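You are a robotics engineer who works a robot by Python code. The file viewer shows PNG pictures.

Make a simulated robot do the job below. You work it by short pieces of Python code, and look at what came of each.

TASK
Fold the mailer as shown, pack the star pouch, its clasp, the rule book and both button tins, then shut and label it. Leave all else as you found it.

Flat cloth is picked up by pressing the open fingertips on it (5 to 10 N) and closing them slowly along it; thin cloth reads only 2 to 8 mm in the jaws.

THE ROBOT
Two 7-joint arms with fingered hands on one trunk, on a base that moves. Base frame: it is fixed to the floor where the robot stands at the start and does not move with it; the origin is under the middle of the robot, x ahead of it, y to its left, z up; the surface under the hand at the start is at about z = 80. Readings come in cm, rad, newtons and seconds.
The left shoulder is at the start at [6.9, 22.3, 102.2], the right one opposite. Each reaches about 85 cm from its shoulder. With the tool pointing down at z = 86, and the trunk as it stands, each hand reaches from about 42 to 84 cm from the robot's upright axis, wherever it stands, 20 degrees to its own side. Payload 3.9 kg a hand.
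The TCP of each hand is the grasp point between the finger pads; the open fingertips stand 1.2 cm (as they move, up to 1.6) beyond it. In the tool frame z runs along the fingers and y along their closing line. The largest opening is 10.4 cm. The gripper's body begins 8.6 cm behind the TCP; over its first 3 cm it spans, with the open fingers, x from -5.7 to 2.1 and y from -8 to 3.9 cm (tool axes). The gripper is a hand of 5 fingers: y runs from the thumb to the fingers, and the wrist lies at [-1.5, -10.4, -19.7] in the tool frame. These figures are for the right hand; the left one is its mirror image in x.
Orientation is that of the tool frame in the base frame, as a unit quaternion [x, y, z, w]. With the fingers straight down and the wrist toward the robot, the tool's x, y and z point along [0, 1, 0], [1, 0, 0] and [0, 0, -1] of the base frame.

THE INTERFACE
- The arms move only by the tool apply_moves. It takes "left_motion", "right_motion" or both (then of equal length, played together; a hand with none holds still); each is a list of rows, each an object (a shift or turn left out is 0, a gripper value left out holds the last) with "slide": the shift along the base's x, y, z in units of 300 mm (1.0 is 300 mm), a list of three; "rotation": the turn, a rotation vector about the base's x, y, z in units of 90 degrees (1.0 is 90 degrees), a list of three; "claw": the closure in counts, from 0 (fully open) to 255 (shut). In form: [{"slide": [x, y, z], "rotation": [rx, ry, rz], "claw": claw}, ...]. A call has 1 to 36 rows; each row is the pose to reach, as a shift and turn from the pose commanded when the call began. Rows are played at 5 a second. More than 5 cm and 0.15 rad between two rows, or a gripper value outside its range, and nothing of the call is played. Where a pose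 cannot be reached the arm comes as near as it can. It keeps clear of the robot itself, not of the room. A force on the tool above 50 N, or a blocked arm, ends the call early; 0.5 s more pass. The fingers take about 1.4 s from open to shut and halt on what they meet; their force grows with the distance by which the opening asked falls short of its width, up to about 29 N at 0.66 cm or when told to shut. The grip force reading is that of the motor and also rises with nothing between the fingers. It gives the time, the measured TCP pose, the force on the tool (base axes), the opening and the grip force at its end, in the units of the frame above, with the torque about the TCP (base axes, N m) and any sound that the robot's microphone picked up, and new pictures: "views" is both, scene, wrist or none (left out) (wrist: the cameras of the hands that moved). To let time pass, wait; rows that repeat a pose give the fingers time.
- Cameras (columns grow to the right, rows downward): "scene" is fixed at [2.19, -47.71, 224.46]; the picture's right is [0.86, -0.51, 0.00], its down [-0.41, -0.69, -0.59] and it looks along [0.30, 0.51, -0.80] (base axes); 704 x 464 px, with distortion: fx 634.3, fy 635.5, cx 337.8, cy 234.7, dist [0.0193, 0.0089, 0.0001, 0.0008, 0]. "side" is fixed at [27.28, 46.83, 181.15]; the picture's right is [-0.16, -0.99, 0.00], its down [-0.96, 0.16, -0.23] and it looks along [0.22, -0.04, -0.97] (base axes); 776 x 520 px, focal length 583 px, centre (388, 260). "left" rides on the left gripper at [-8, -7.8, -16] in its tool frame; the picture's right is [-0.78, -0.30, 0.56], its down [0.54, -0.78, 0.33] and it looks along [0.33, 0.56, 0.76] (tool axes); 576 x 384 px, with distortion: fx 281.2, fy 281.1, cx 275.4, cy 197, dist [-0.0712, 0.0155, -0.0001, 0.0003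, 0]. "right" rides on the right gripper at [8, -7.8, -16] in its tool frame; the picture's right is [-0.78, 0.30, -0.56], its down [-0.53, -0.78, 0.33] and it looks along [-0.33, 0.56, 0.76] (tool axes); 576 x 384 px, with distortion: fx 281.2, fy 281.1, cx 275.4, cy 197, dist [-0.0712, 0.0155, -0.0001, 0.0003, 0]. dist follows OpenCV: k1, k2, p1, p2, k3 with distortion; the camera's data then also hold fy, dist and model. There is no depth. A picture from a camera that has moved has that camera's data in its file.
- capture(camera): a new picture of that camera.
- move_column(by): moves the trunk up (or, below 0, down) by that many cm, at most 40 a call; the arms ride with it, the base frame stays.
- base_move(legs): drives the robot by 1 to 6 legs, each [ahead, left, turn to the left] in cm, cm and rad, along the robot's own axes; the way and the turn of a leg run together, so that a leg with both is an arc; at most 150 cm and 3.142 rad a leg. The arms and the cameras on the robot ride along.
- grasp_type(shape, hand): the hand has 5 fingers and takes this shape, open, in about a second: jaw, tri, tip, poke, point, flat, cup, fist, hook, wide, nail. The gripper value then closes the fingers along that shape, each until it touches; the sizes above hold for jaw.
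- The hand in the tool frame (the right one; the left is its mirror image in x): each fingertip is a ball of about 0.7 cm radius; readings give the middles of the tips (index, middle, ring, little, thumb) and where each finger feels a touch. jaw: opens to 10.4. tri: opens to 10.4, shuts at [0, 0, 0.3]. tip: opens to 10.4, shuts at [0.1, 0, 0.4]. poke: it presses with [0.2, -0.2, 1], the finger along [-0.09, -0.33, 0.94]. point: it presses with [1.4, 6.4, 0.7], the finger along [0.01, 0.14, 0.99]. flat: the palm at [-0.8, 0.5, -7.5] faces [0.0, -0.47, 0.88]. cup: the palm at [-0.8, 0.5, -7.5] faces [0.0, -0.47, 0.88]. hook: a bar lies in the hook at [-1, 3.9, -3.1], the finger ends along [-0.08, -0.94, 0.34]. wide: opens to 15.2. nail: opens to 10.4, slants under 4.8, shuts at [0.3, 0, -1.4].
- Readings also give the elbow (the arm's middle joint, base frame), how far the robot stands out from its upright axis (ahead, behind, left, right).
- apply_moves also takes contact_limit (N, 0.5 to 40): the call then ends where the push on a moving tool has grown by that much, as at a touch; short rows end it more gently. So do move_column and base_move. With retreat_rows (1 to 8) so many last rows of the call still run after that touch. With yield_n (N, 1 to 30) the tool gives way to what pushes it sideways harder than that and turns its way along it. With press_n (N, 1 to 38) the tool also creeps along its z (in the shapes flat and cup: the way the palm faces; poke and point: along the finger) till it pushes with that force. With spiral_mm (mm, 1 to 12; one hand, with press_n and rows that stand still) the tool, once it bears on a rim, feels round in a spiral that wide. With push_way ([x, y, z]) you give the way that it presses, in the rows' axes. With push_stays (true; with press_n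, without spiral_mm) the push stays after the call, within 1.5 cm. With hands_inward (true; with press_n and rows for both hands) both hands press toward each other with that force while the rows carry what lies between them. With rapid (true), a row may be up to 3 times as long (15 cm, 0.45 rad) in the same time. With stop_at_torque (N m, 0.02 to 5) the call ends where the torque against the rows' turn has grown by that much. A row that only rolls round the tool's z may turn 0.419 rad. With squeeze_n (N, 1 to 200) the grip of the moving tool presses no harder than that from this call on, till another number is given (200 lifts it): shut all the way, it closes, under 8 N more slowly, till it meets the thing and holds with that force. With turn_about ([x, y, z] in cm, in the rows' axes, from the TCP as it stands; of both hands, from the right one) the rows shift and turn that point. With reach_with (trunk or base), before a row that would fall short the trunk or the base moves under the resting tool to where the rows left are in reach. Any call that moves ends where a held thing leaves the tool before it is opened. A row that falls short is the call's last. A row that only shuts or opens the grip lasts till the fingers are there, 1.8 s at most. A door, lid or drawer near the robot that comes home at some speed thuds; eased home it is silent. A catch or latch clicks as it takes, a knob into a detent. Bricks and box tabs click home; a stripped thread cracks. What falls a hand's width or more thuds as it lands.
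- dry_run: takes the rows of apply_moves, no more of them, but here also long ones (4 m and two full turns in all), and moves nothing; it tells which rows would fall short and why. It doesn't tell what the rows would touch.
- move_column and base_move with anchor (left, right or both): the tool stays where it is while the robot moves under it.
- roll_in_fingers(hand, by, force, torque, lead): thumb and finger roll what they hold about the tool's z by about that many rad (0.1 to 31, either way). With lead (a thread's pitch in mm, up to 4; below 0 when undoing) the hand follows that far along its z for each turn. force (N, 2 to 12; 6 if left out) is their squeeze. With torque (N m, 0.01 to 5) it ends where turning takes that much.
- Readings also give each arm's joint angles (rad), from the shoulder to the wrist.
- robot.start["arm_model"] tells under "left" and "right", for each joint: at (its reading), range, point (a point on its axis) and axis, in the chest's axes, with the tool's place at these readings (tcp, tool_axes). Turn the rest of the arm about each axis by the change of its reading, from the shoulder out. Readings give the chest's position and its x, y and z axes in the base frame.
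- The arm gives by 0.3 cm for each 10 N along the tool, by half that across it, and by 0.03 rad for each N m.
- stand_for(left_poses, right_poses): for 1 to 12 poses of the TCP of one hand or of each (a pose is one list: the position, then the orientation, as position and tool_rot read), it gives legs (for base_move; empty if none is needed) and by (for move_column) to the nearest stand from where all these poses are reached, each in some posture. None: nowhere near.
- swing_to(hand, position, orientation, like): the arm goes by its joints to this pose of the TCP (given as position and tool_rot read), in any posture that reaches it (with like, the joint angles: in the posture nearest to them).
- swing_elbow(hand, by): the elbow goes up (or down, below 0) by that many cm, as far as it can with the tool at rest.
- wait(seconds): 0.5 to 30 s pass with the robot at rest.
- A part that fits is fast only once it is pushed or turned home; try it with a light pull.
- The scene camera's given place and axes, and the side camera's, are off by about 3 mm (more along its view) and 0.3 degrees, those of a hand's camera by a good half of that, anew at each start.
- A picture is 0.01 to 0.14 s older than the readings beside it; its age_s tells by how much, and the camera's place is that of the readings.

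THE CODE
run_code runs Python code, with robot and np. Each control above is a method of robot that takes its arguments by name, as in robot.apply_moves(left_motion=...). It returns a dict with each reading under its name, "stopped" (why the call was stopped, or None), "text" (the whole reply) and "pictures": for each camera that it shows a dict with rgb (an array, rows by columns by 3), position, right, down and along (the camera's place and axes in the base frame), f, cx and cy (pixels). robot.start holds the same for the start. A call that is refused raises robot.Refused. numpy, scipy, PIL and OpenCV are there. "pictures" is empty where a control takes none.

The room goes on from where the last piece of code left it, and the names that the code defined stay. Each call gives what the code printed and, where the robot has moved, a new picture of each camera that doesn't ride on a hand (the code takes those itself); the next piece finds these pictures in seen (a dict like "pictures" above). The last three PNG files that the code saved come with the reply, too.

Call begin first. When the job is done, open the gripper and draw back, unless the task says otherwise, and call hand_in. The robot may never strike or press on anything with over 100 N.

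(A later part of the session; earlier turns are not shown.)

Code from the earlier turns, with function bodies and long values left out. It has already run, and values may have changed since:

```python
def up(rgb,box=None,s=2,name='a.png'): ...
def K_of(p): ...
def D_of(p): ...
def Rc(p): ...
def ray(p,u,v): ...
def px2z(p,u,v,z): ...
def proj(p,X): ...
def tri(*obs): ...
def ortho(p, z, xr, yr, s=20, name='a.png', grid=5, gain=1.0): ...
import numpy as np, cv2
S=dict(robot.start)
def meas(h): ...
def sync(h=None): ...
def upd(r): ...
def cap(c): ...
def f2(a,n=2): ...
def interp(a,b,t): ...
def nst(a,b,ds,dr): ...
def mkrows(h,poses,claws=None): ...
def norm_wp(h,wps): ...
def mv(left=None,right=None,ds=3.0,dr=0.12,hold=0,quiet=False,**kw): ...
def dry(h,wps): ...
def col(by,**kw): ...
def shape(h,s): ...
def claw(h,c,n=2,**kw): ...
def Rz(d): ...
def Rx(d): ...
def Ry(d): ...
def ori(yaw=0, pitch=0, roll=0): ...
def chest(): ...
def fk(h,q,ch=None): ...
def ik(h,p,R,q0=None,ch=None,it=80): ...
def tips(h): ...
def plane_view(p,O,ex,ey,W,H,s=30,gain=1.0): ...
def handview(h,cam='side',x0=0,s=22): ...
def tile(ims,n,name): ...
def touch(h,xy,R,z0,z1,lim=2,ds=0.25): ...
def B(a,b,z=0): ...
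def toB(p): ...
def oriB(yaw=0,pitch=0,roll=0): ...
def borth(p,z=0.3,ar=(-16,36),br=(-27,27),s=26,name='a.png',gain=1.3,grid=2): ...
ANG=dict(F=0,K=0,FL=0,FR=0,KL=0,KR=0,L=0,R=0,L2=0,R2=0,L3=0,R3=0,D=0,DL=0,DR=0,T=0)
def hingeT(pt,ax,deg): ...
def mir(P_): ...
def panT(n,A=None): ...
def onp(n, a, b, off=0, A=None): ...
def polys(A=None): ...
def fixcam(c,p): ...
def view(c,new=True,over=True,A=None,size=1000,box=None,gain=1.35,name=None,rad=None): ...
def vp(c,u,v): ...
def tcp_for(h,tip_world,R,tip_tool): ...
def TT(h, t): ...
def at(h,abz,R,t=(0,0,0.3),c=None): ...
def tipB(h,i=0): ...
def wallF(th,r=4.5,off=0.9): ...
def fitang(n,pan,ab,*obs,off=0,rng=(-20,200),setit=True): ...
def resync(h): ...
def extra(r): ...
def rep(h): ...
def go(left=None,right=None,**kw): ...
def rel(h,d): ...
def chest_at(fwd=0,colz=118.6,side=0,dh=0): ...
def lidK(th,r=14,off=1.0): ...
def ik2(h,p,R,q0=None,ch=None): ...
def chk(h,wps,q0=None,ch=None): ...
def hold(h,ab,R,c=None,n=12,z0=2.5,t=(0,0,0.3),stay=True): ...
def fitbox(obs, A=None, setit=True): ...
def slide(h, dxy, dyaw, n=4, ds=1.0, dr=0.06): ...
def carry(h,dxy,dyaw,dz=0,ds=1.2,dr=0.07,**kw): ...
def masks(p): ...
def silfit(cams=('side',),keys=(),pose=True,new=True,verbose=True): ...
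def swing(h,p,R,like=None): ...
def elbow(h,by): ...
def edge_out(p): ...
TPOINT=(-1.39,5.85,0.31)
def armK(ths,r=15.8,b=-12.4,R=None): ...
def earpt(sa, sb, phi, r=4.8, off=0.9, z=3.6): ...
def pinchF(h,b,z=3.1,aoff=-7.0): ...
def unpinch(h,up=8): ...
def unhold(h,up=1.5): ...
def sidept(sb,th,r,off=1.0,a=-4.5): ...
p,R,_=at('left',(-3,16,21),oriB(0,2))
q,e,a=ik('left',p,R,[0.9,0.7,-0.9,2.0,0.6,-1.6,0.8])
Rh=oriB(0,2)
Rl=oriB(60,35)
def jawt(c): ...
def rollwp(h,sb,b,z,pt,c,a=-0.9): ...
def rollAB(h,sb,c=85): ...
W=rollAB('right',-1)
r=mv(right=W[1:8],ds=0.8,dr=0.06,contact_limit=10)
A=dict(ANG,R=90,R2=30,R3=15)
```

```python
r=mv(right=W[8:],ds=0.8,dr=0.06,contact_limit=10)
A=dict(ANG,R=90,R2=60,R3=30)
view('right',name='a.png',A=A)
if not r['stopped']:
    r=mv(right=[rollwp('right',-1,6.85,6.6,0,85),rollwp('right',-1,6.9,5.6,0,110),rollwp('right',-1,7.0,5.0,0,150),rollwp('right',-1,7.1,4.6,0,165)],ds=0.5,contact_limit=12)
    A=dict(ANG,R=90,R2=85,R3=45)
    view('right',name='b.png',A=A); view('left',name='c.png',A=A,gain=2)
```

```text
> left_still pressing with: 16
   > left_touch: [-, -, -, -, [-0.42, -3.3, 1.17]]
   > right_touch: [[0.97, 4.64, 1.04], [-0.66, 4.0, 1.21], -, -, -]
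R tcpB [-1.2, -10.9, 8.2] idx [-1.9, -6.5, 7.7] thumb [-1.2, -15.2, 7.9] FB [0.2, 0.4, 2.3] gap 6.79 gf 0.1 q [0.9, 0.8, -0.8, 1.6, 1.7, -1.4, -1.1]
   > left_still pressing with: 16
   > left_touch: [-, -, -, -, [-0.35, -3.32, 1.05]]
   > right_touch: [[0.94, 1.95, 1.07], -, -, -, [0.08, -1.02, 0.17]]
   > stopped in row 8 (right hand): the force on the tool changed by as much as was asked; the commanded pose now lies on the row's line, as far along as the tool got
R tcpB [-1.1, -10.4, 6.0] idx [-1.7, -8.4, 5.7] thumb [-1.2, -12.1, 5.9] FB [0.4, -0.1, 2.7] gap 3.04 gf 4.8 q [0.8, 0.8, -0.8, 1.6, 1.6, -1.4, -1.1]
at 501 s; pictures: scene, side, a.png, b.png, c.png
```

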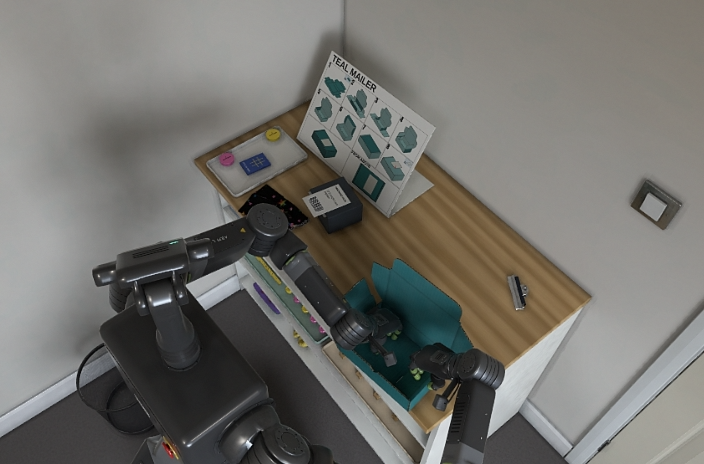

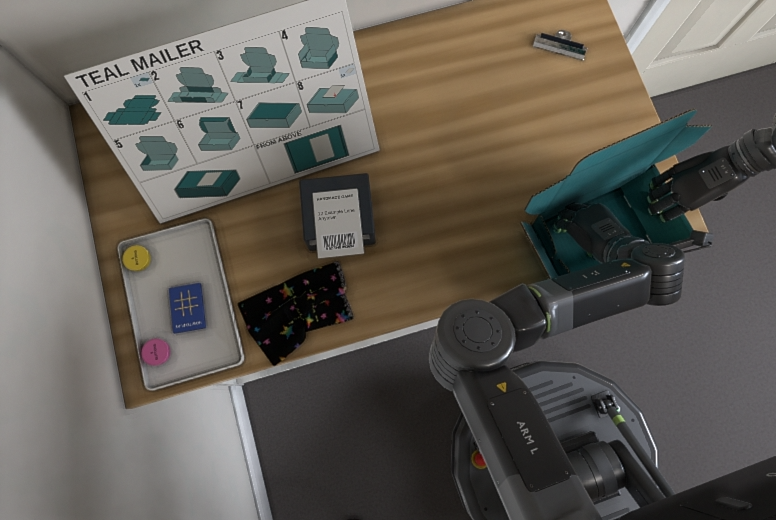

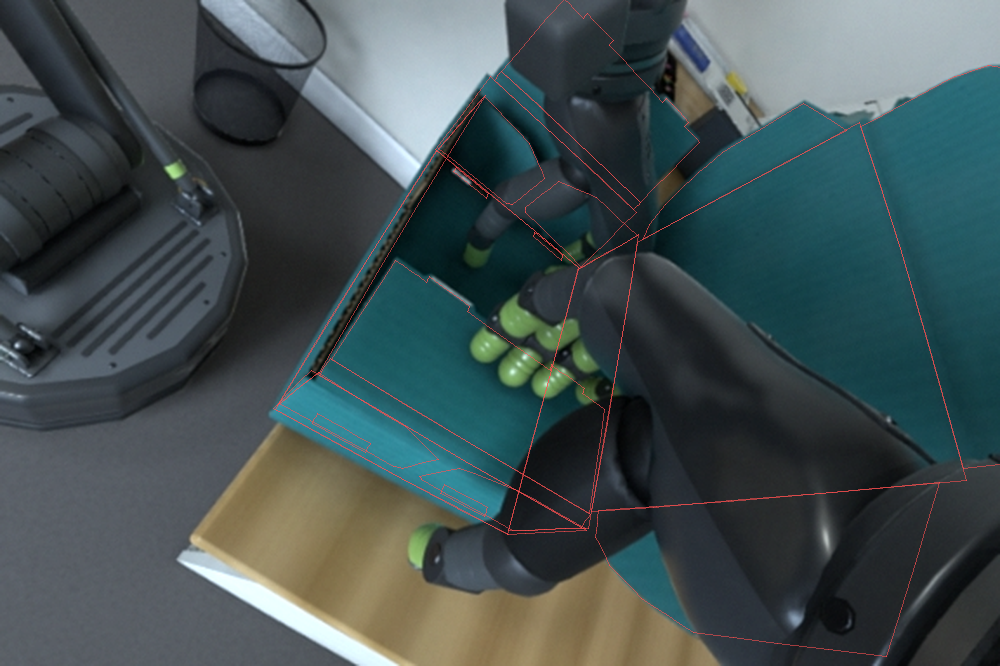

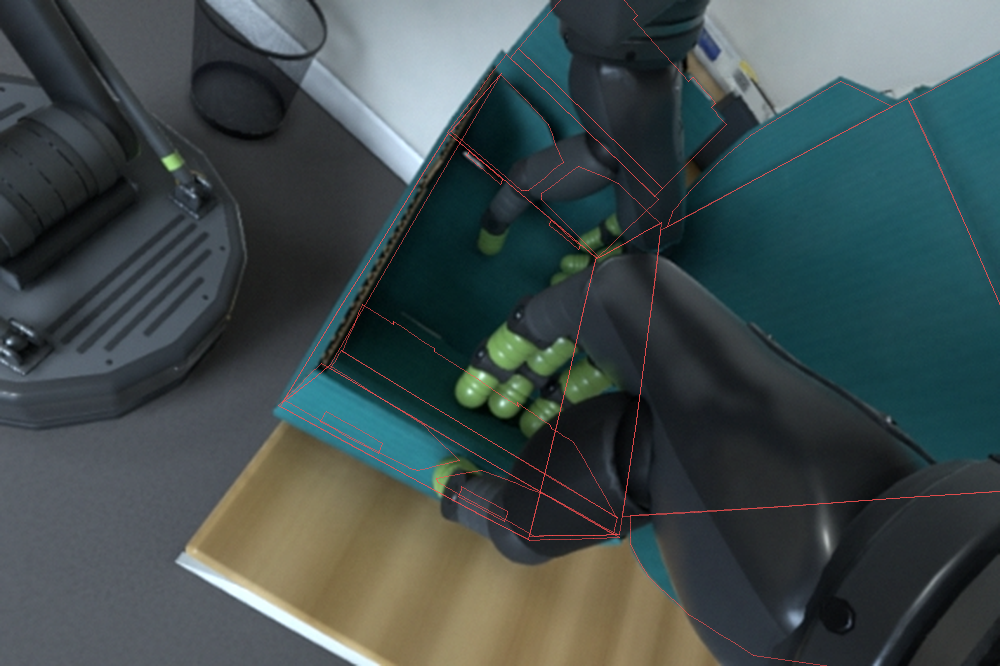

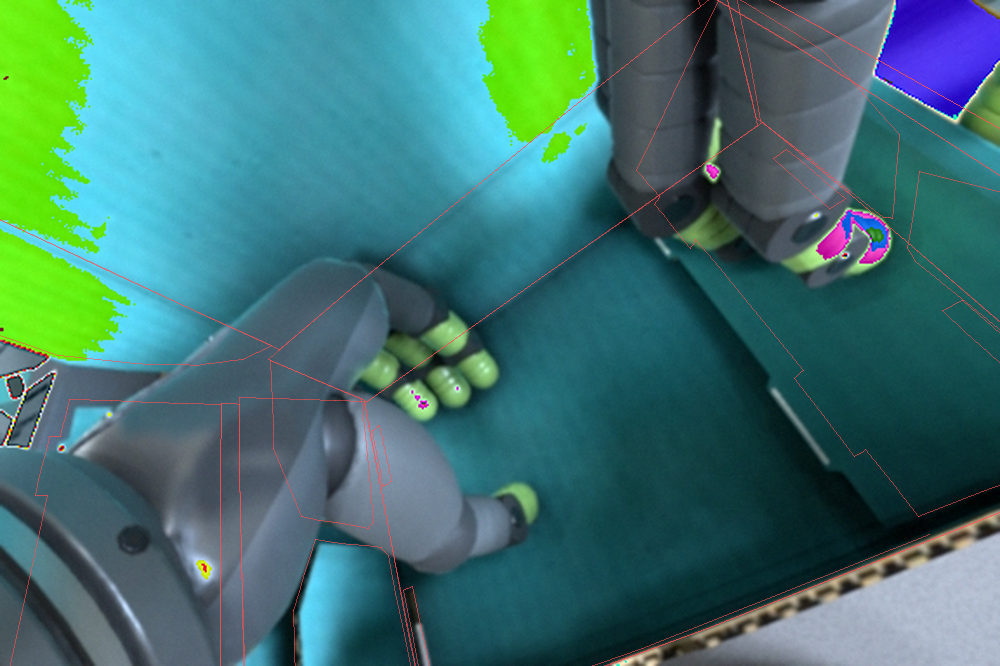

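```python
r=mv(right=[at('right',(-1.2,-10.0,2.9),oriB(90,0),(0,0,0.35),165)],ds=0.4,contact_limit=15)
print(S['right_fingertips'])
A=dict(ANG,R=90,R2=85,R3=65)
view('right',name='b.png',A=A); view('left',name='c.png',A=A,gain=2.0)
```

```text
> left_still pressing with: 16
   > left_touch: [-, -, -, -, [-0.37, -3.3, 1.21]]
   > right_touch: [-, [-1.35, 2.74, 1.21], -, -, -]
   > stopped in row 5 (right hand): the held thing left the tool; the commanded pose is now the measured one
R tcpB [-1.2, -10.1, 4.9] idx [-1.7, -7.4, 4.5] thumb [-1.2, -12.7, 4.6] FB [-0.2, 1.9, 0.6] gap 3.93 gf 0.0 q [0.8, 0.8, -0.8, 1.6, 1.6, -1.4, -1.1]
[[0.56, 2.75, 0.41], [-1.09, 2.77, 0.4], [-2.73, 2.67, 0.04], [-4.25, 2.84, -1.16], [0.02, -2.56, 0.29]]
at 503 s; pictures: scene, side, b.png, c.png
```

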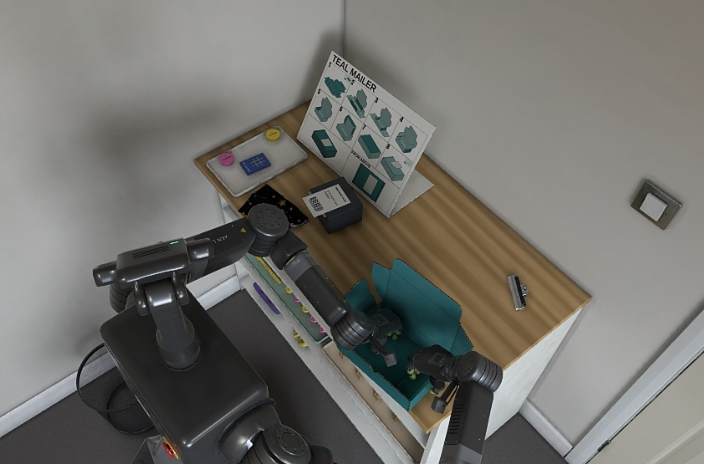

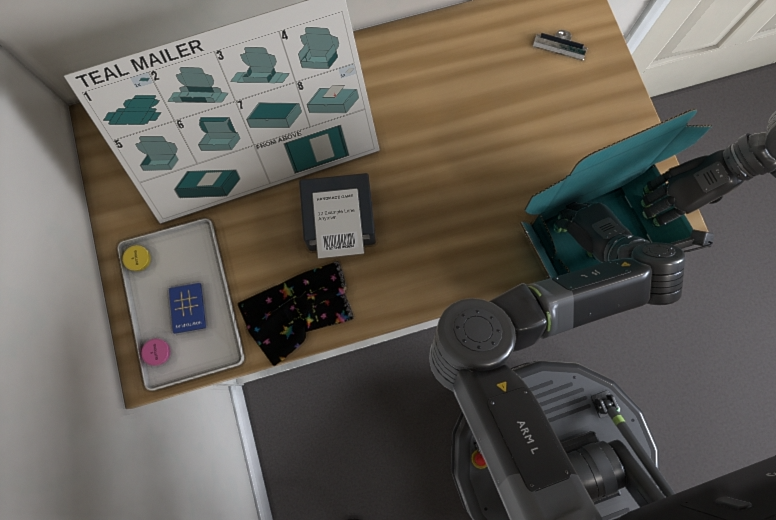

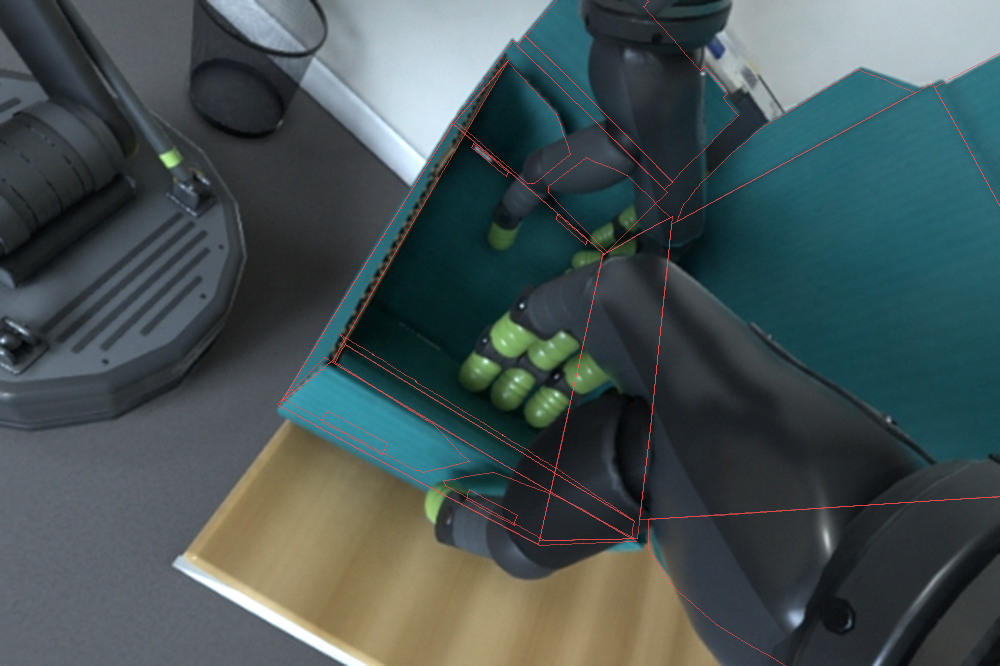

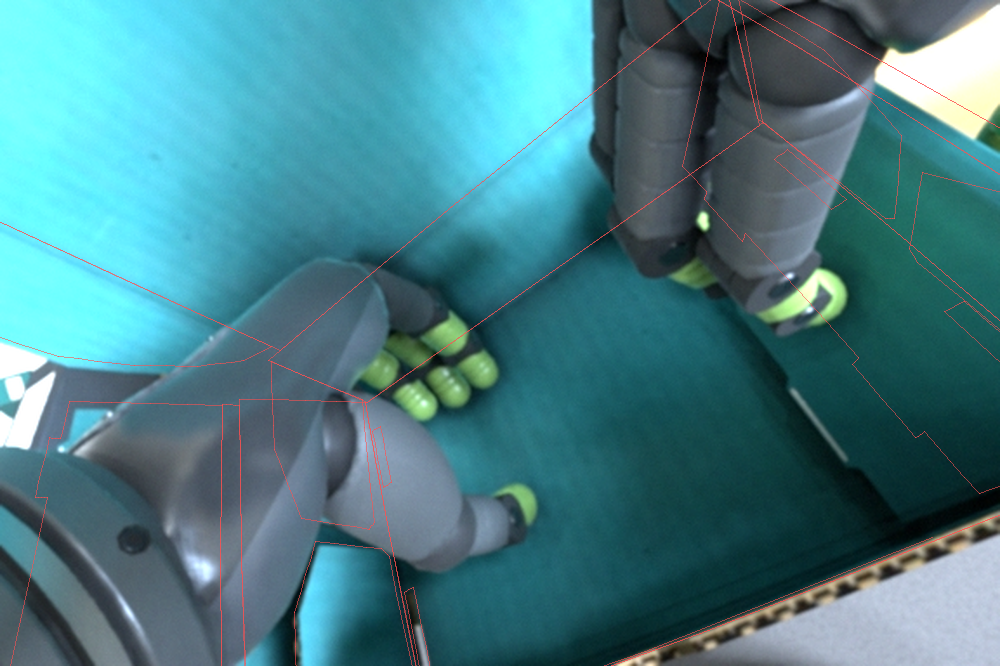

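```python
r=mv(right=[at('right',(-1.2,-9.7,3.1),oriB(90,0),(0,0,0.35))],ds=0.4,contact_limit=15)
def sq(h,sb,c,z,a=-1.2): 
    return at(h,(a,sb*(12.15-(0.72+10.4*(1-c/255)/2)),z),oriB(-90*sb,0),(0,0,0.35),c)
for c,z in [(180,2.8),(195,2.5),(208,2.3)]:
    r=mv(right=[sq('right',-1,c,z)],ds=0.4,hold=1,squeeze_n=20)
view('left',name='c.png',A=dict(ANG,R=90,R2=90,R3=80),gain=2.0)
view('right',name='b.png',A=dict(ANG,R=90,R2=90,R3=80))
```

```text
> left_still pressing with: 16
   > left_touch: [-, -, -, -, [-0.33, -3.32, 1.21]]
   > right_touch: [-, [-1.41, 2.24, 1.1], -, -, -]
R tcpB [-1.2, -9.7, 3.4] idx [-1.9, -7.2, 3.0] thumb [-1.2, -12.4, 3.1] FB [-0.7, 1.2, 3.3] gap 3.77 gf 0.0 q [0.8, 0.8, -0.8, 1.6, 1.6, -1.4, -1.1]
   > left_still pressing with: 16
   > left_touch: [-, -, -, -, [-0.37, -3.28, 1.13]]
   > right_touch: [[0.57, 1.76, 0.72], [-1.15, 1.76, 0.74], [-2.85, 1.45, 0.35], -, [0.03, -1.49, 0.34]]
R tcpB [-1.0, -9.9, 3.0] idx [-1.5, -7.6, 2.6] thumb [-1.0, -12.0, 2.9] FB [-1.3, 0.8, 0.4] gap 3.11 gf 7.7 q [0.8, 0.8, -0.8, 1.6, 1.6, -1.4, -1.2]
   > left_still pressing with: 16
   > left_touch: [-, -, -, -, [-0.39, -3.31, 1.26]]
   > right_touch: [[0.57, 1.25, 0.55], [-1.1, 1.37, 0.62], -, -, [0.04, -1.18, 0.33]]
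R tcpB [-1.0, -10.2, 3.0] idx [-1.6, -8.4, 2.6] thumb [-1.0, -12.0, 2.6] FB [0.2, -1.0, 4.5] gap 2.2 gf 2.1 q [0.8, 0.8, -0.8, 1.6, 1.6, -1.4, -1.2]
   > left_still pressing with: 16
   > left_touch: [-, -, -, -, [-0.45, -3.27, 1.19]]
   > right_touch: [[0.49, 1.38, 0.42], [-1.25, 1.39, 0.79], [-2.81, 1.18, 0.21], -, [0.03, -1.09, 0.16]]
R tcpB [-1.1, -10.4, 2.8] idx [-1.7, -8.6, 2.3] thumb [-1.1, -11.9, 2.6] FB [-0.4, 2.1, 5.7] gap 2.1 gf 12.8 q [0.8, 0.8, -0.8, 1.5, 1.6, -1.4, -1.2]
at 507 s; pictures: scene, side, c.png, b.png
```

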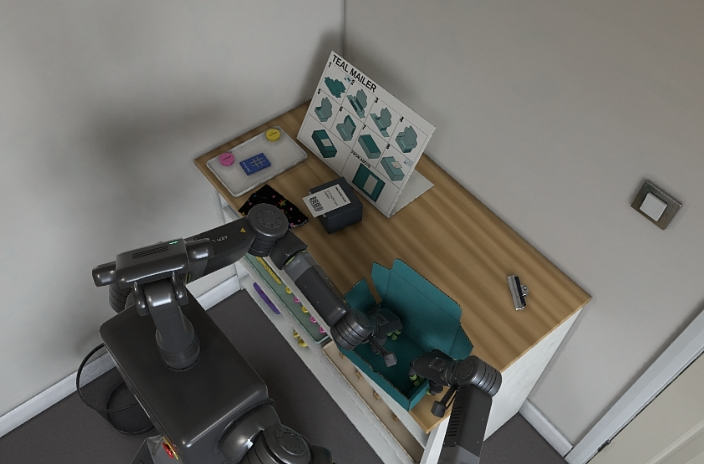

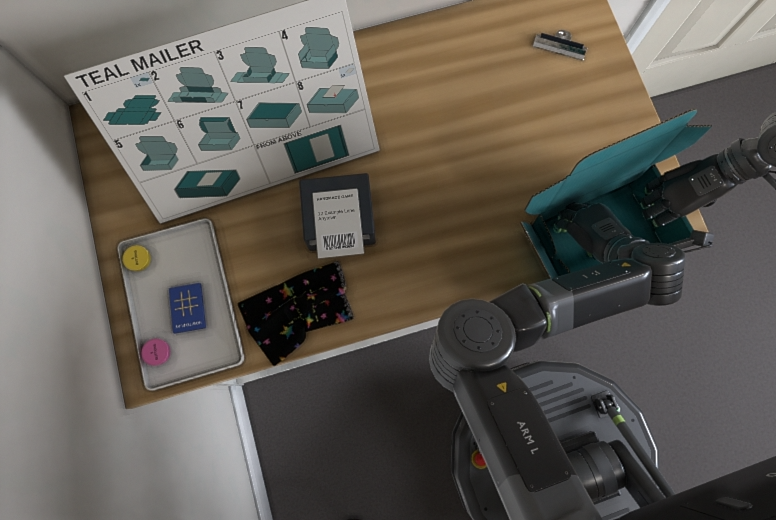

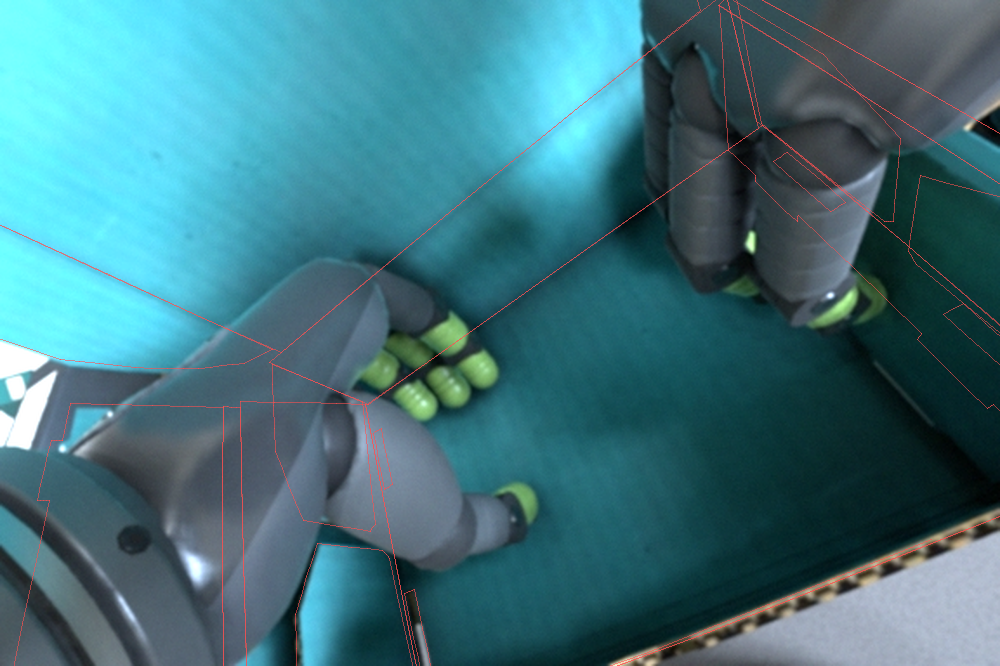

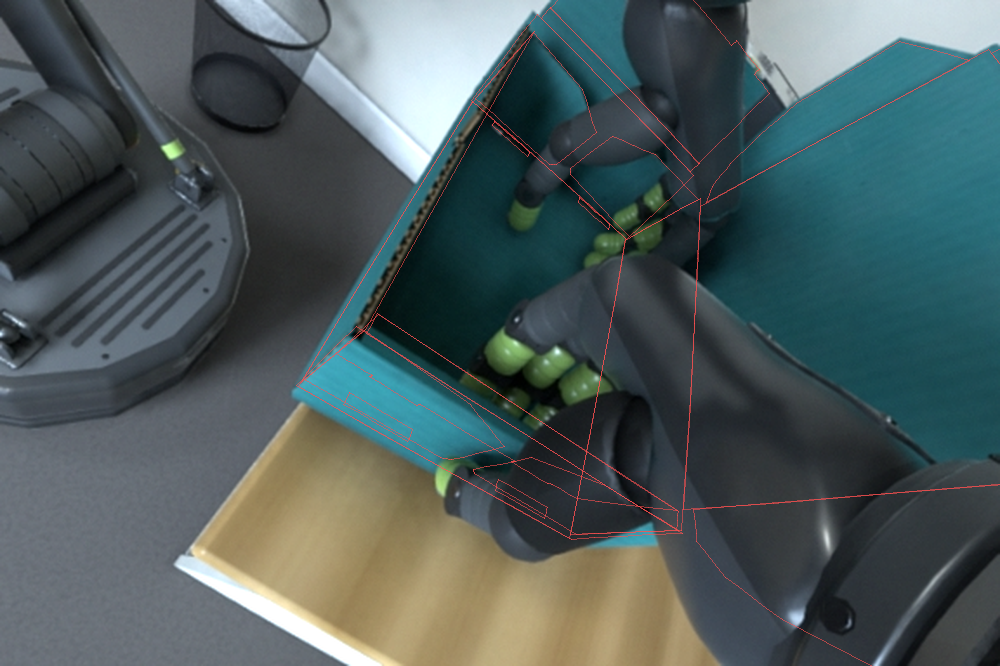

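```python
for c,z in [(216,2.7),(226,2.7),(238,2.7)]:
    r=mv(right=[sq('right',-1,min(c,230),z)[:2]+(c,)],ds=0.4,hold=2,squeeze_n=25)
view('left',name='c.png',A=dict(ANG,R=90,R2=90,R3=90),gain=2.2)
view('right',name='b.png',A=dict(ANG,R=90,R2=90,R3=90))
```

```text
> left_mean force: [-1.64, 1.94, 16.1]
   > left_still pressing with: 16
   > left_touch: [-, -, -, -, [-0.39, -3.31, 1.17]]
   > right_mean force: [-0.13, 3.0, -0.1]
   > right_touch: [[0.58, 1.23, 0.55], [-1.1, 1.32, 0.63], [-2.71, 1.16, 0.15], -, [0.04, -0.96, 0.19]]
R tcpB [-1.0, -10.6, 3.0] idx [-1.6, -8.9, 2.6] thumb [-1.0, -12.2, 2.8] FB [0.6, 3.7, -0.1] gap 1.85 gf 12.6 q [0.8, 0.8, -0.8, 1.5, 1.6, -1.4, -1.2]
   > left_mean force: [-1.18, 0.48, 15.49]
   > left_still pressing with: 16
   > left_touch: [-, -, -, -, [-0.47, -3.35, 1.09]]
   > right_mean force: [-0.7, 3.5, 0.11]
   > right_touch: [[0.57, 1.13, 0.45], [-1.1, 1.1, 0.58], [-2.78, 1.13, 0.13], -, [0.09, -0.94, 0.19]]
R tcpB [-1.0, -10.8, 2.9] idx [-1.7, -9.4, 2.4] thumb [-1.2, -12.4, 2.7] FB [0.1, 3.7, -0.2] gap 1.52 gf 17.3 q [0.8, 0.8, -0.8, 1.5, 1.6, -1.4, -1.2]
   > left_mean force: [-0.71, -0.1, 15.54]
   > left_still pressing with: 16
   > left_touch: [-, -, -, -, [-0.29, -3.34, 1.27]]
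   > right_mean force: [0.67, 0.14, -0.25]
   > right_touch: [[0.7, 0.67, 0.45], [-1.11, 0.7, 0.42], [-2.62, 0.65, 0.09], [-4.26, 0.53, -1.23], [0.06, -0.64, 0.18]]
R tcpB [-1.1, -11.0, 2.9] idx [-1.7, -9.9, 2.6] thumb [-1.2, -12.1, 2.7] FB [-0.2, -2.4, 0.6] gap 1.07 gf 16.7 q [0.8, 0.8, -0.8, 1.5, 1.6, -1.4, -1.2]
at 511 s; pictures: scene, side, c.png, b.png
```

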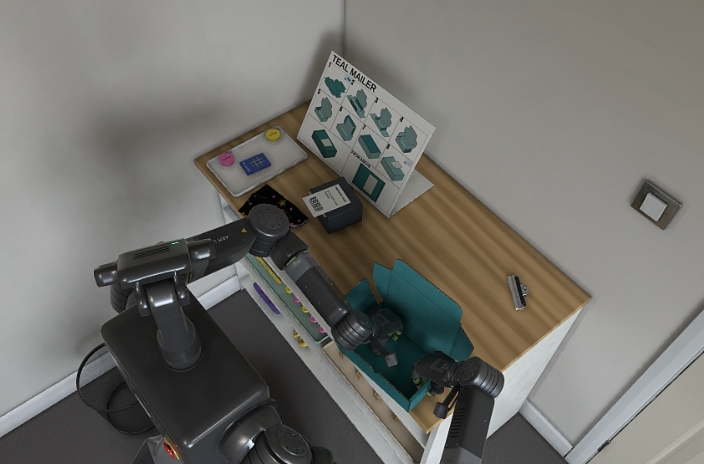

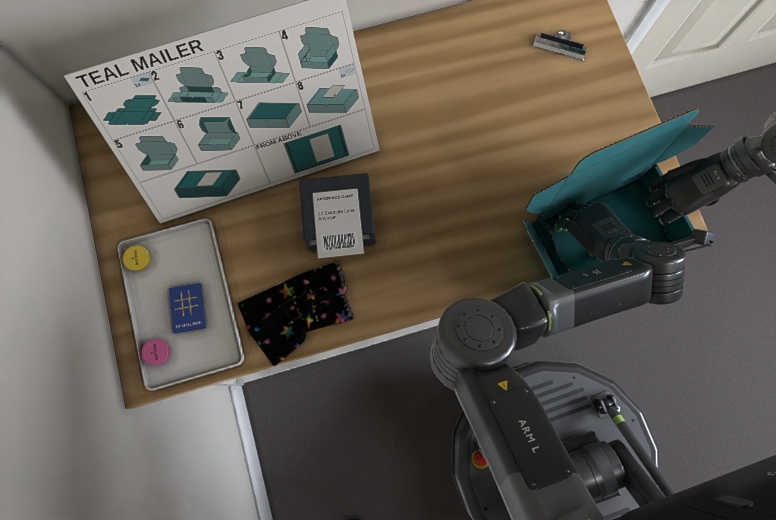

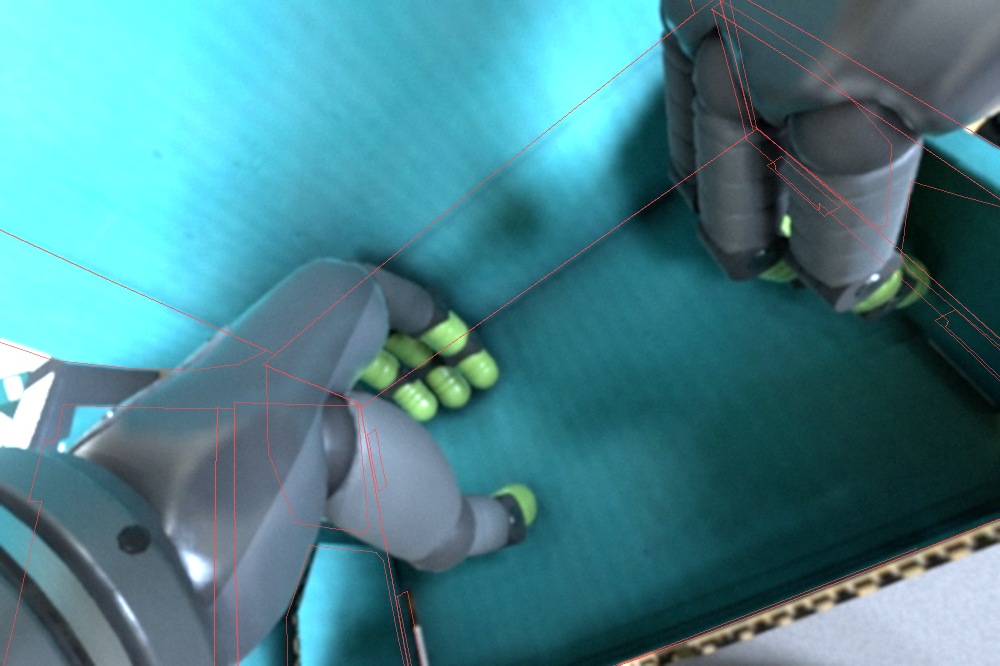

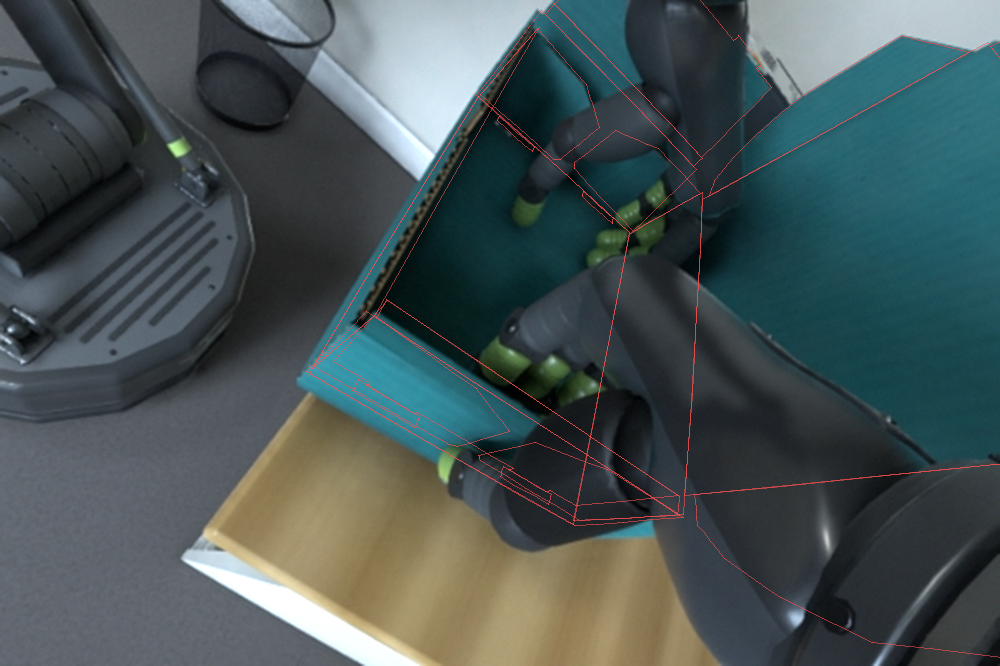

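```python
r=mv(right=[(None,None,255)]*4,squeeze_n=200)
print(r['text'])
view('left',name='c.png',over=False,gain=2.5,box=(400,60,576,280))
```

```text
> left_mean force: [-1.38, 0.64, 16.42]
   > left_still pressing with: 16
   > left_touch: [-, -, -, -, [-0.29, -3.32, 1.23]]
   > right_mean force: [1.03, -3.19, -0.02]
   > right_touch: [[0.68, 0.48, 0.41], [-1.01, 0.48, 0.29], [-2.69, 0.48, -0.1], [-4.3, 0.44, -1.26], [0.04, -0.5, 0.18]]
   > heard: click, click
R tcpB [-1.1, -11.0, 2.9] idx [-1.8, -10.2, 2.6] thumb [-1.2, -12.1, 2.7] FB [-0.2, -3.2, -0.3] gap 0.78 gf 28.8 q [0.8, 0.8, -0.8, 1.5, 1.6, -1.4, -1.2]
time_s: 512.7
left_position: [48.73, 7.86, 81.57]
left_tool_rot: [0.613, 0.79, 0.008, 0.009]
left_contact_force: [-1.9, 1.7, 16.0]
left_mean force: [-1.38, 0.64, 16.42]
left_still pressing with: 16
left_wrist_torque: [-0.15, 0.54, -0.04]
left_finger_gap: 4.41
left_gripper_force: 0.1
left_shape: jaw
left_fingertips: [[-0.67, 2.83, 0.44], [1.05, 2.79, 0.37], [2.68, 2.93, 0.0], [4.31, 3.11, -1.2], [0.13, -2.99, 0.26]]
left_touch: [-, -, -, -, [-0.29, -3.32, 1.23]]
left_joint angles: [1.274, 0.12, -1.77, 1.646, 0.552, -1.471, 1.78]
left_elbow: [31.49, 35.68, 107.84]
right_position: [50.19, -7.16, 82.97]
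right_tool_rot: [-0.127, 0.992, 0.0, 0.0]
right_contact_force: [0.6, -3.1, -0.3]
right_mean force: [1.03, -3.19, -0.02]
right_wrist_torque: [0.02, 0.0, 0.06]
right_finger_gap: 0.78
right_gripper_force: 28.8
right_shape: jaw
right_fingertips: [[0.66, 0.86, 0.29], [-1.08, 1.02, 0.29], [-2.71, 1.01, -0.11], [-4.24, 0.97, -1.28], [0.05, -1.06, 0.2]]
right_touch: [[0.68, 0.48, 0.41], [-1.01, 0.48, 0.29], [-2.69, 0.48, -0.1], [-4.3, 0.44, -1.26], [0.04, -0.5, 0.18]]
right_joint angles: [0.777, 0.803, -0.829, 1.546, 1.623, -1.363, -1.182]
right_elbow: [29.79, -34.58, 102.27]
right joints allow a turn about the tool's z of: [2.443, -2.269]
trunk travel left (down, up): [-30.2, 9.0]
robot x, y, heading: [3.34, 6.28, 0.173]
stands out: [51.3, 36.7, 29.8, 53.0]
chest position: [1.29, 5.62, 118.72]
chest axes: [[0.9846, 0.172, -0.0309], [-0.172, 0.9851, 0.0019], [0.0308, 0.0035, 0.9995]]
heard: click, click
at 513 s; pictures: scene, side, c.png
```

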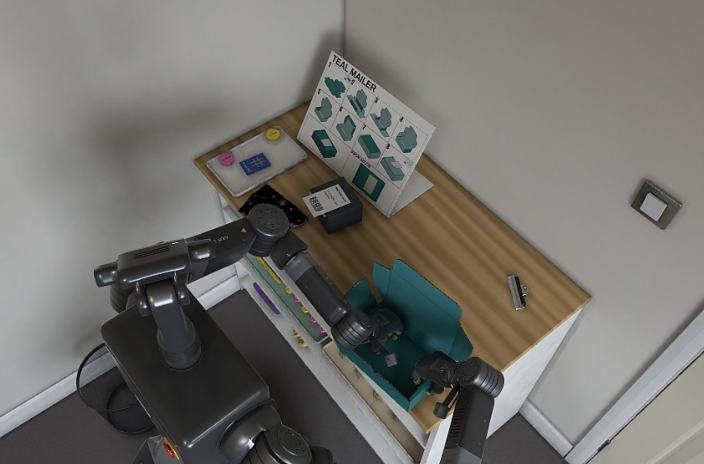

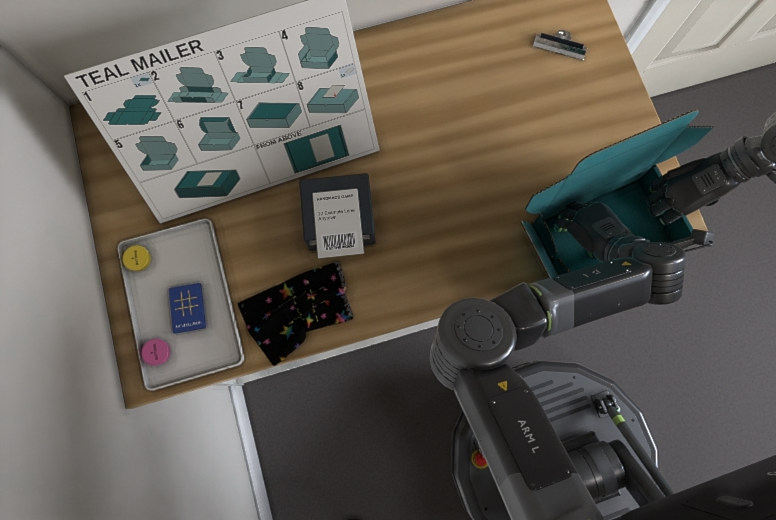

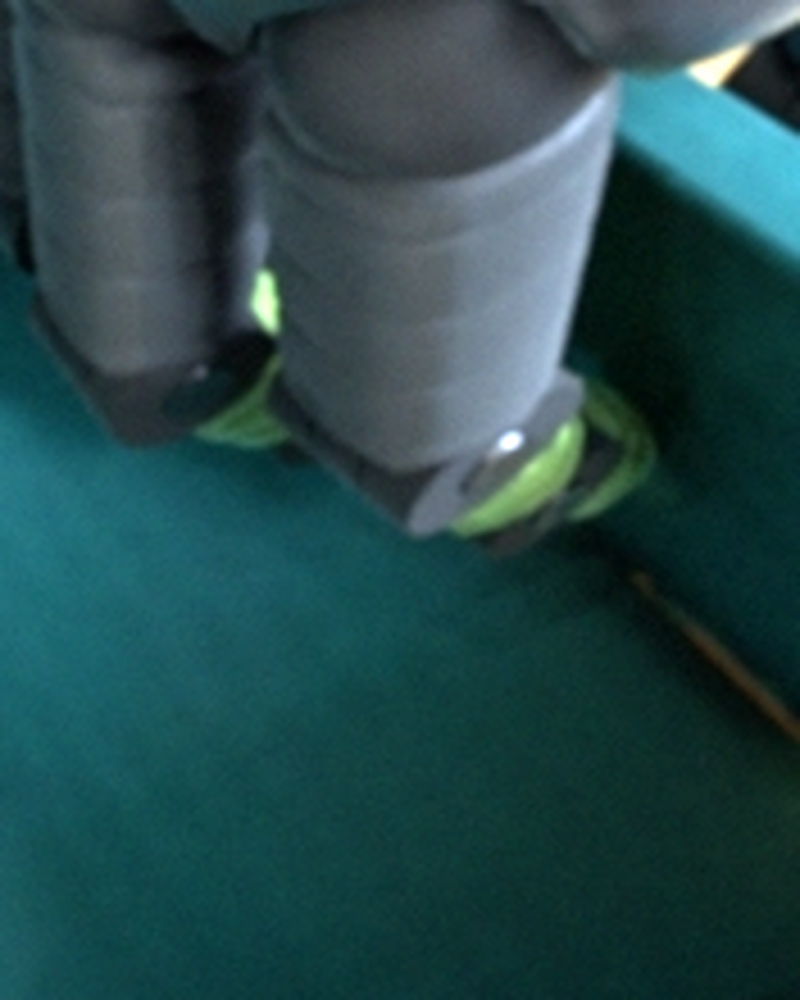

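```python
ANG.update(R=90,R2=90,R3=90,KR=90,FR=90,F=90,K=90)
unhold('left',2)
go(left=[at('left',(-0.5,3,17),oriB(0,4)),at('left',(-4,14,20),oriB(-15,8)),at('left',(-3,34,18),oriB(-55,15),c=85)],ds=3.5)
sync('right')
carry('right',(2.0,8.5),0,dz=0.15,hold=1)
mv(right=[(None,None,c) for c in (230,200,165,150)])
go(right=[rel('right',(0,0,8))],ds=2.5)
silfit(('side',),('L','D'))
print(edge_out(B(0,0)))
view('side',new=False,name='a.png'); view('right',name='b.png'); view('left',name='c.png')
```

```text
!! left off by 0.8 0.013
   > right_touch: [[1.02, 0.51, 0.32], [-0.98, 0.38, 0.23], [-2.66, 0.27, -0.21], -, [0.19, -0.41, 0.16]]
L tcpB [-3.0, 34.0, 18.2] idx [-1.2, 30.3, 18.8] thumb [-5.3, 37.3, 16.8] FB [-1.1, -0.0, -0.1] gap 6.85 gf 0.2 q [1.5, 1.5, -1.6, 2.2, 1.7, -0.6, -0.2]
   > right_touch: [[0.11, 0.59, 0.28], [-0.91, 0.53, 0.23], [-2.51, 0.14, -0.28], -, [-0.1, -0.44, 0.15]]
R tcpB [2.8, -3.2, 3.1] idx [2.7, -2.2, 2.8] thumb [2.9, -4.1, 2.9] FB [0.2, 0.1, -0.2] gap 0.55 gf 28.5 q [0.9, 0.6, -0.9, 1.4, 1.5, -1.3, -1.1]
   > left_mean force: [-0.3, -0.07, -0.1]
   > right_mean force: [-0.01, -0.05, -0.2]
R tcpB [-1.3, -10.9, 3.1] idx [-1.8, -8.0, 2.7] thumb [-1.3, -13.9, 2.8] FB [-0.7, 0.4, -0.5] gap 4.29 gf 0.1 q [0.9, 0.6, -0.9, 1.4, 1.5, -1.3, -1.1]
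R tcpB [-1.4, -11.0, 11.1] idx [-1.9, -8.1, 10.7] thumb [-1.4, -14.0, 10.8] FB [0.7, -0.3, -0.1] gap 4.32 gf 0.1 q [1.0, 0.6, -0.9, 1.5, 1.6, -1.5, -0.9]
fit c [52.49, 12.64, 80.05] yaw 4.7 {'L': 63.4, 'D': -3.6} moved [2.0, 0.35, 0.0] -10.0
(-26.2, -10.1)
at 524 s; pictures: scene, side, a.png, b.png, c.png
```

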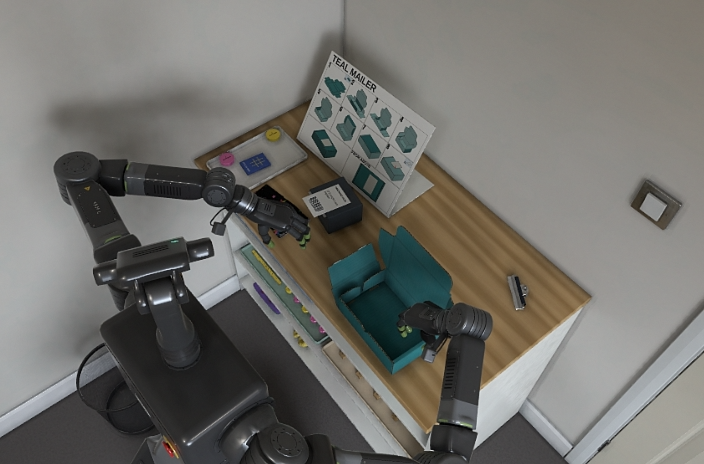

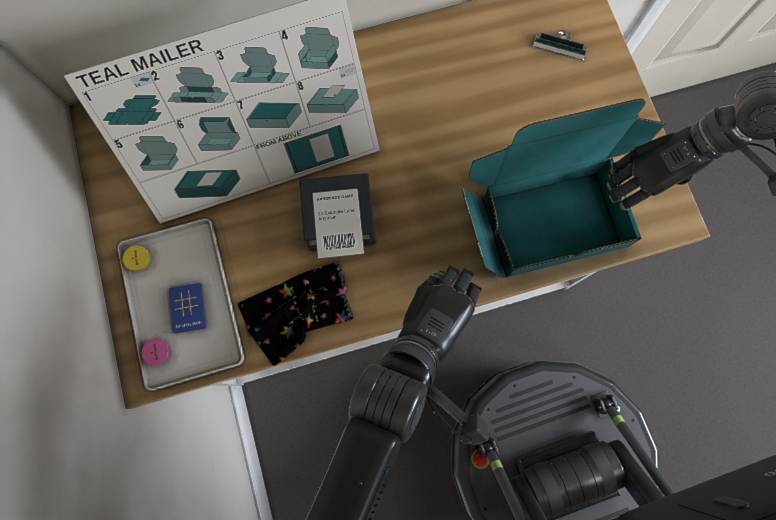

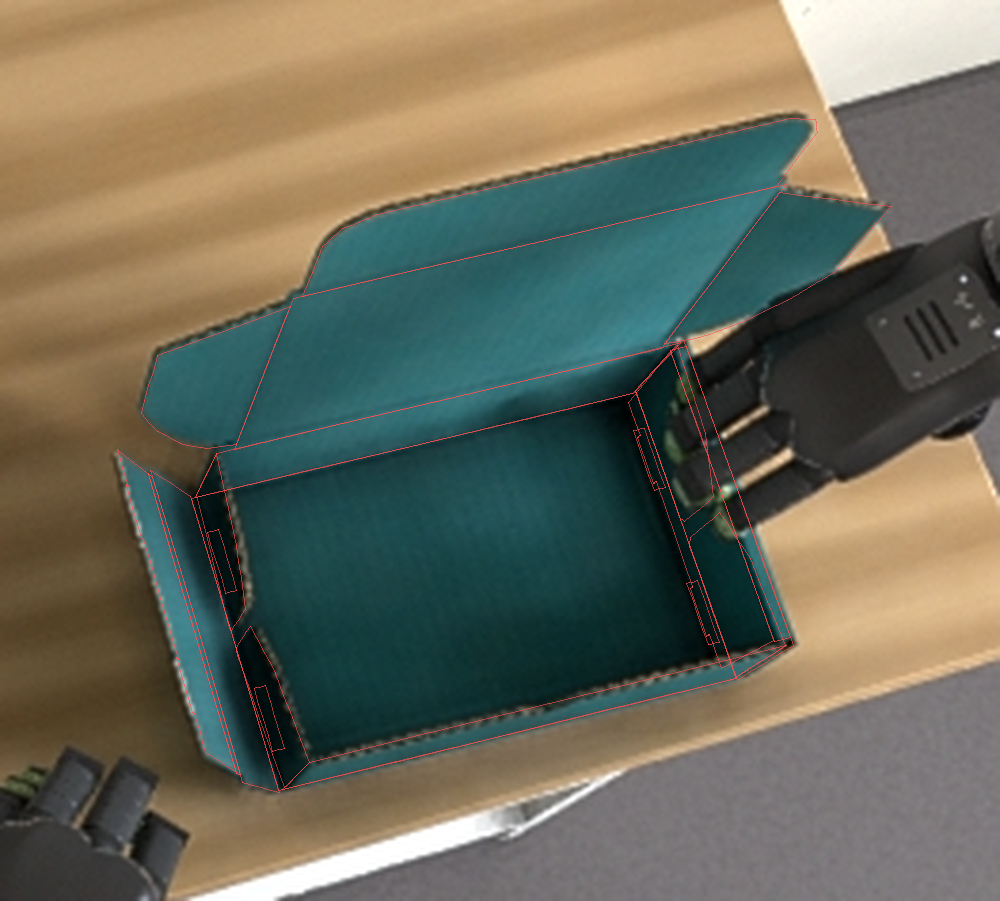

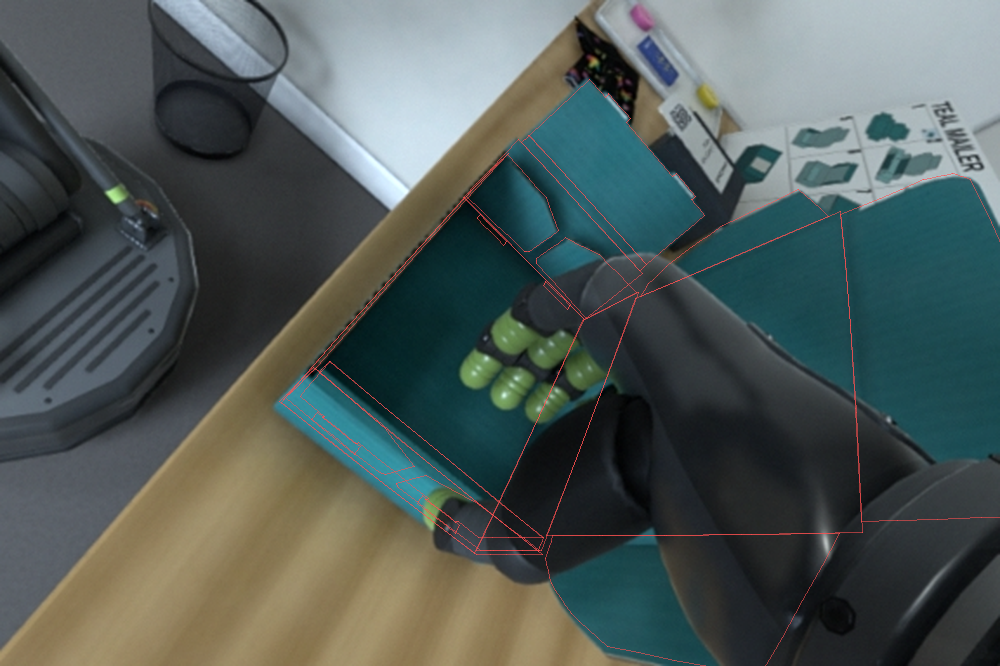

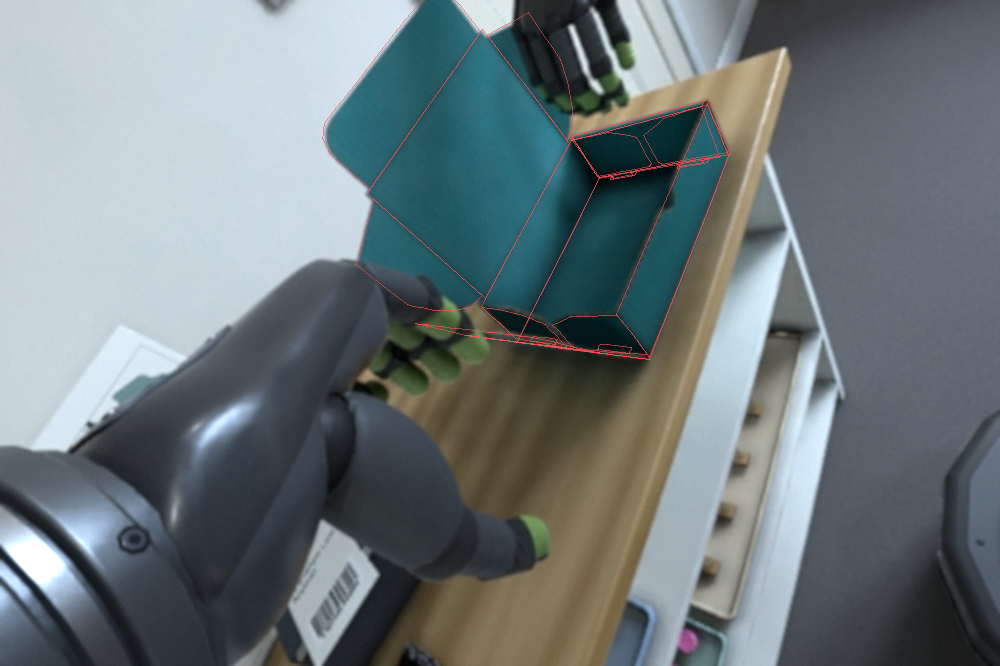

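```python
Rh=oriB(0,2)
go(right=[at('right',(-2,-9,13),oriB(50,2)),at('right',(-1,-3.5,11),Rh,c=150),at('right',(0,-3.5,4),Rh)],ds=3,quiet=True)
hold('right',(0.3,-3.6),Rh,n=16,z0=2.0)
W=rollAB('left',1)
chk('left',[W[0],W[4],W[-1]])
go(left=[rollwp('left',1,22,15,20,85),rollwp('left',1,20,9,20,85),W[0]],ds=2.5,hold=1)
r=mv(left=W[1:8],ds=0.8,dr=0.06,contact_limit=10)
A=dict(ANG,L=90,L2=30,L3=15)
view('left',name='a.png',A=A)
if not r['stopped']:
    r=mv(left=W[8:],ds=0.8,dr=0.06,contact_limit=10)
    A=dict(ANG,L=90,L2=60,L3=30)
    view('left',name='b.png',A=A); view('right',name='c.png',A=A,gain=1.8)
```

```text
> right_touch: [-, -, -, -, [0.28, -3.28, 1.24]]
   > stopped in row 5 (right hand): the force on the tool changed by as much as was asked; the commanded pose now lies on the row's line, as far along as the tool got
   > left_mean force: [0.14, 0.15, 0.06]
   > right_mean force: [-0.24, -0.79, 12.9]
   > right_still pressing with: 16
   > right_touch: [-, -, -, -, [0.32, -3.34, 1.16]]
R tcpB [0.6, -3.6, 1.5] idx [3.5, -3.0, 1.2] thumb [-2.4, -3.7, 1.1] FB [-0.3, -1.4, 17.1] gap 4.36 gf 0.1 q [0.7, 0.4, -1.0, 1.7, 0.2, -1.5, 1.1]
l [-1.2, 22.0, 6.8] err 0.0 0.0 q [1.3, 0.8, -1.5, 1.1, 2.5, -1.2, -1.7] elb [21.0, 53.0, 110.0] wr [0.0, 39.0, 22.0]
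l [-1.2, 16.4, 9.5] err 0.0 0.0 q [1.3, 0.7, -1.5, 1.2, 2.5, -1.1, -1.5] elb [22.0, 53.0, 112.0] wr [0.0, 33.0, 24.0]
l [-1.2, 11.0, 7.9] err 0.0 0.0 q [1.5, 0.6, -1.8, 1.4, 2.2, -0.9, -1.1] elb [26.0, 49.0, 116.0] wr [0.0, 21.0, 28.0]
   > right_still pressing with: 16
   > right_touch: [-, -, -, -, [0.43, -3.31, 1.25]]
L tcpB [-1.1, 22.1, 6.5] idx [-1.7, 18.1, 7.5] thumb [-1.1, 26.1, 4.7] FB [-0.1, -0.7, -0.5] gap 6.85 gf 0.1 q [1.2, 0.8, -1.5, 1.1, 2.5, -1.2, -1.7]
   > left_touch: [[-0.99, 4.21, 1.06], [1.09, 4.61, 0.86], -, -, -]
   > right_still pressing with: 16
   > right_touch: [-, -, -, -, [0.39, -3.32, 1.15]]
L tcpB [-1.0, 13.1, 9.6] idx [-1.7, 9.1, 10.0] thumb [-1.1, 17.3, 8.4] FB [0.6, 3.5, 1.9] gap 6.75 gf 0.0 q [1.4, 0.7, -1.6, 1.3, 2.3, -1.0, -1.4]
   > left_touch: [-, [0.91, 4.11, 1.16], -, -, -]
   > right_still pressing with: 16
   > right_touch: [-, -, -, -, [0.45, -3.33, 1.17]]
L tcpB [-1.0, 10.9, 7.9] idx [-1.6, 6.5, 7.5] thumb [-1.0, 15.3, 7.6] FB [0.2, -0.4, 2.9] gap 7.08 gf 0.0 q [1.5, 0.6, -1.7, 1.4, 2.1, -1.0, -1.1]
at 541 s; pictures: scene, side, a.png, b.png, c.png
```

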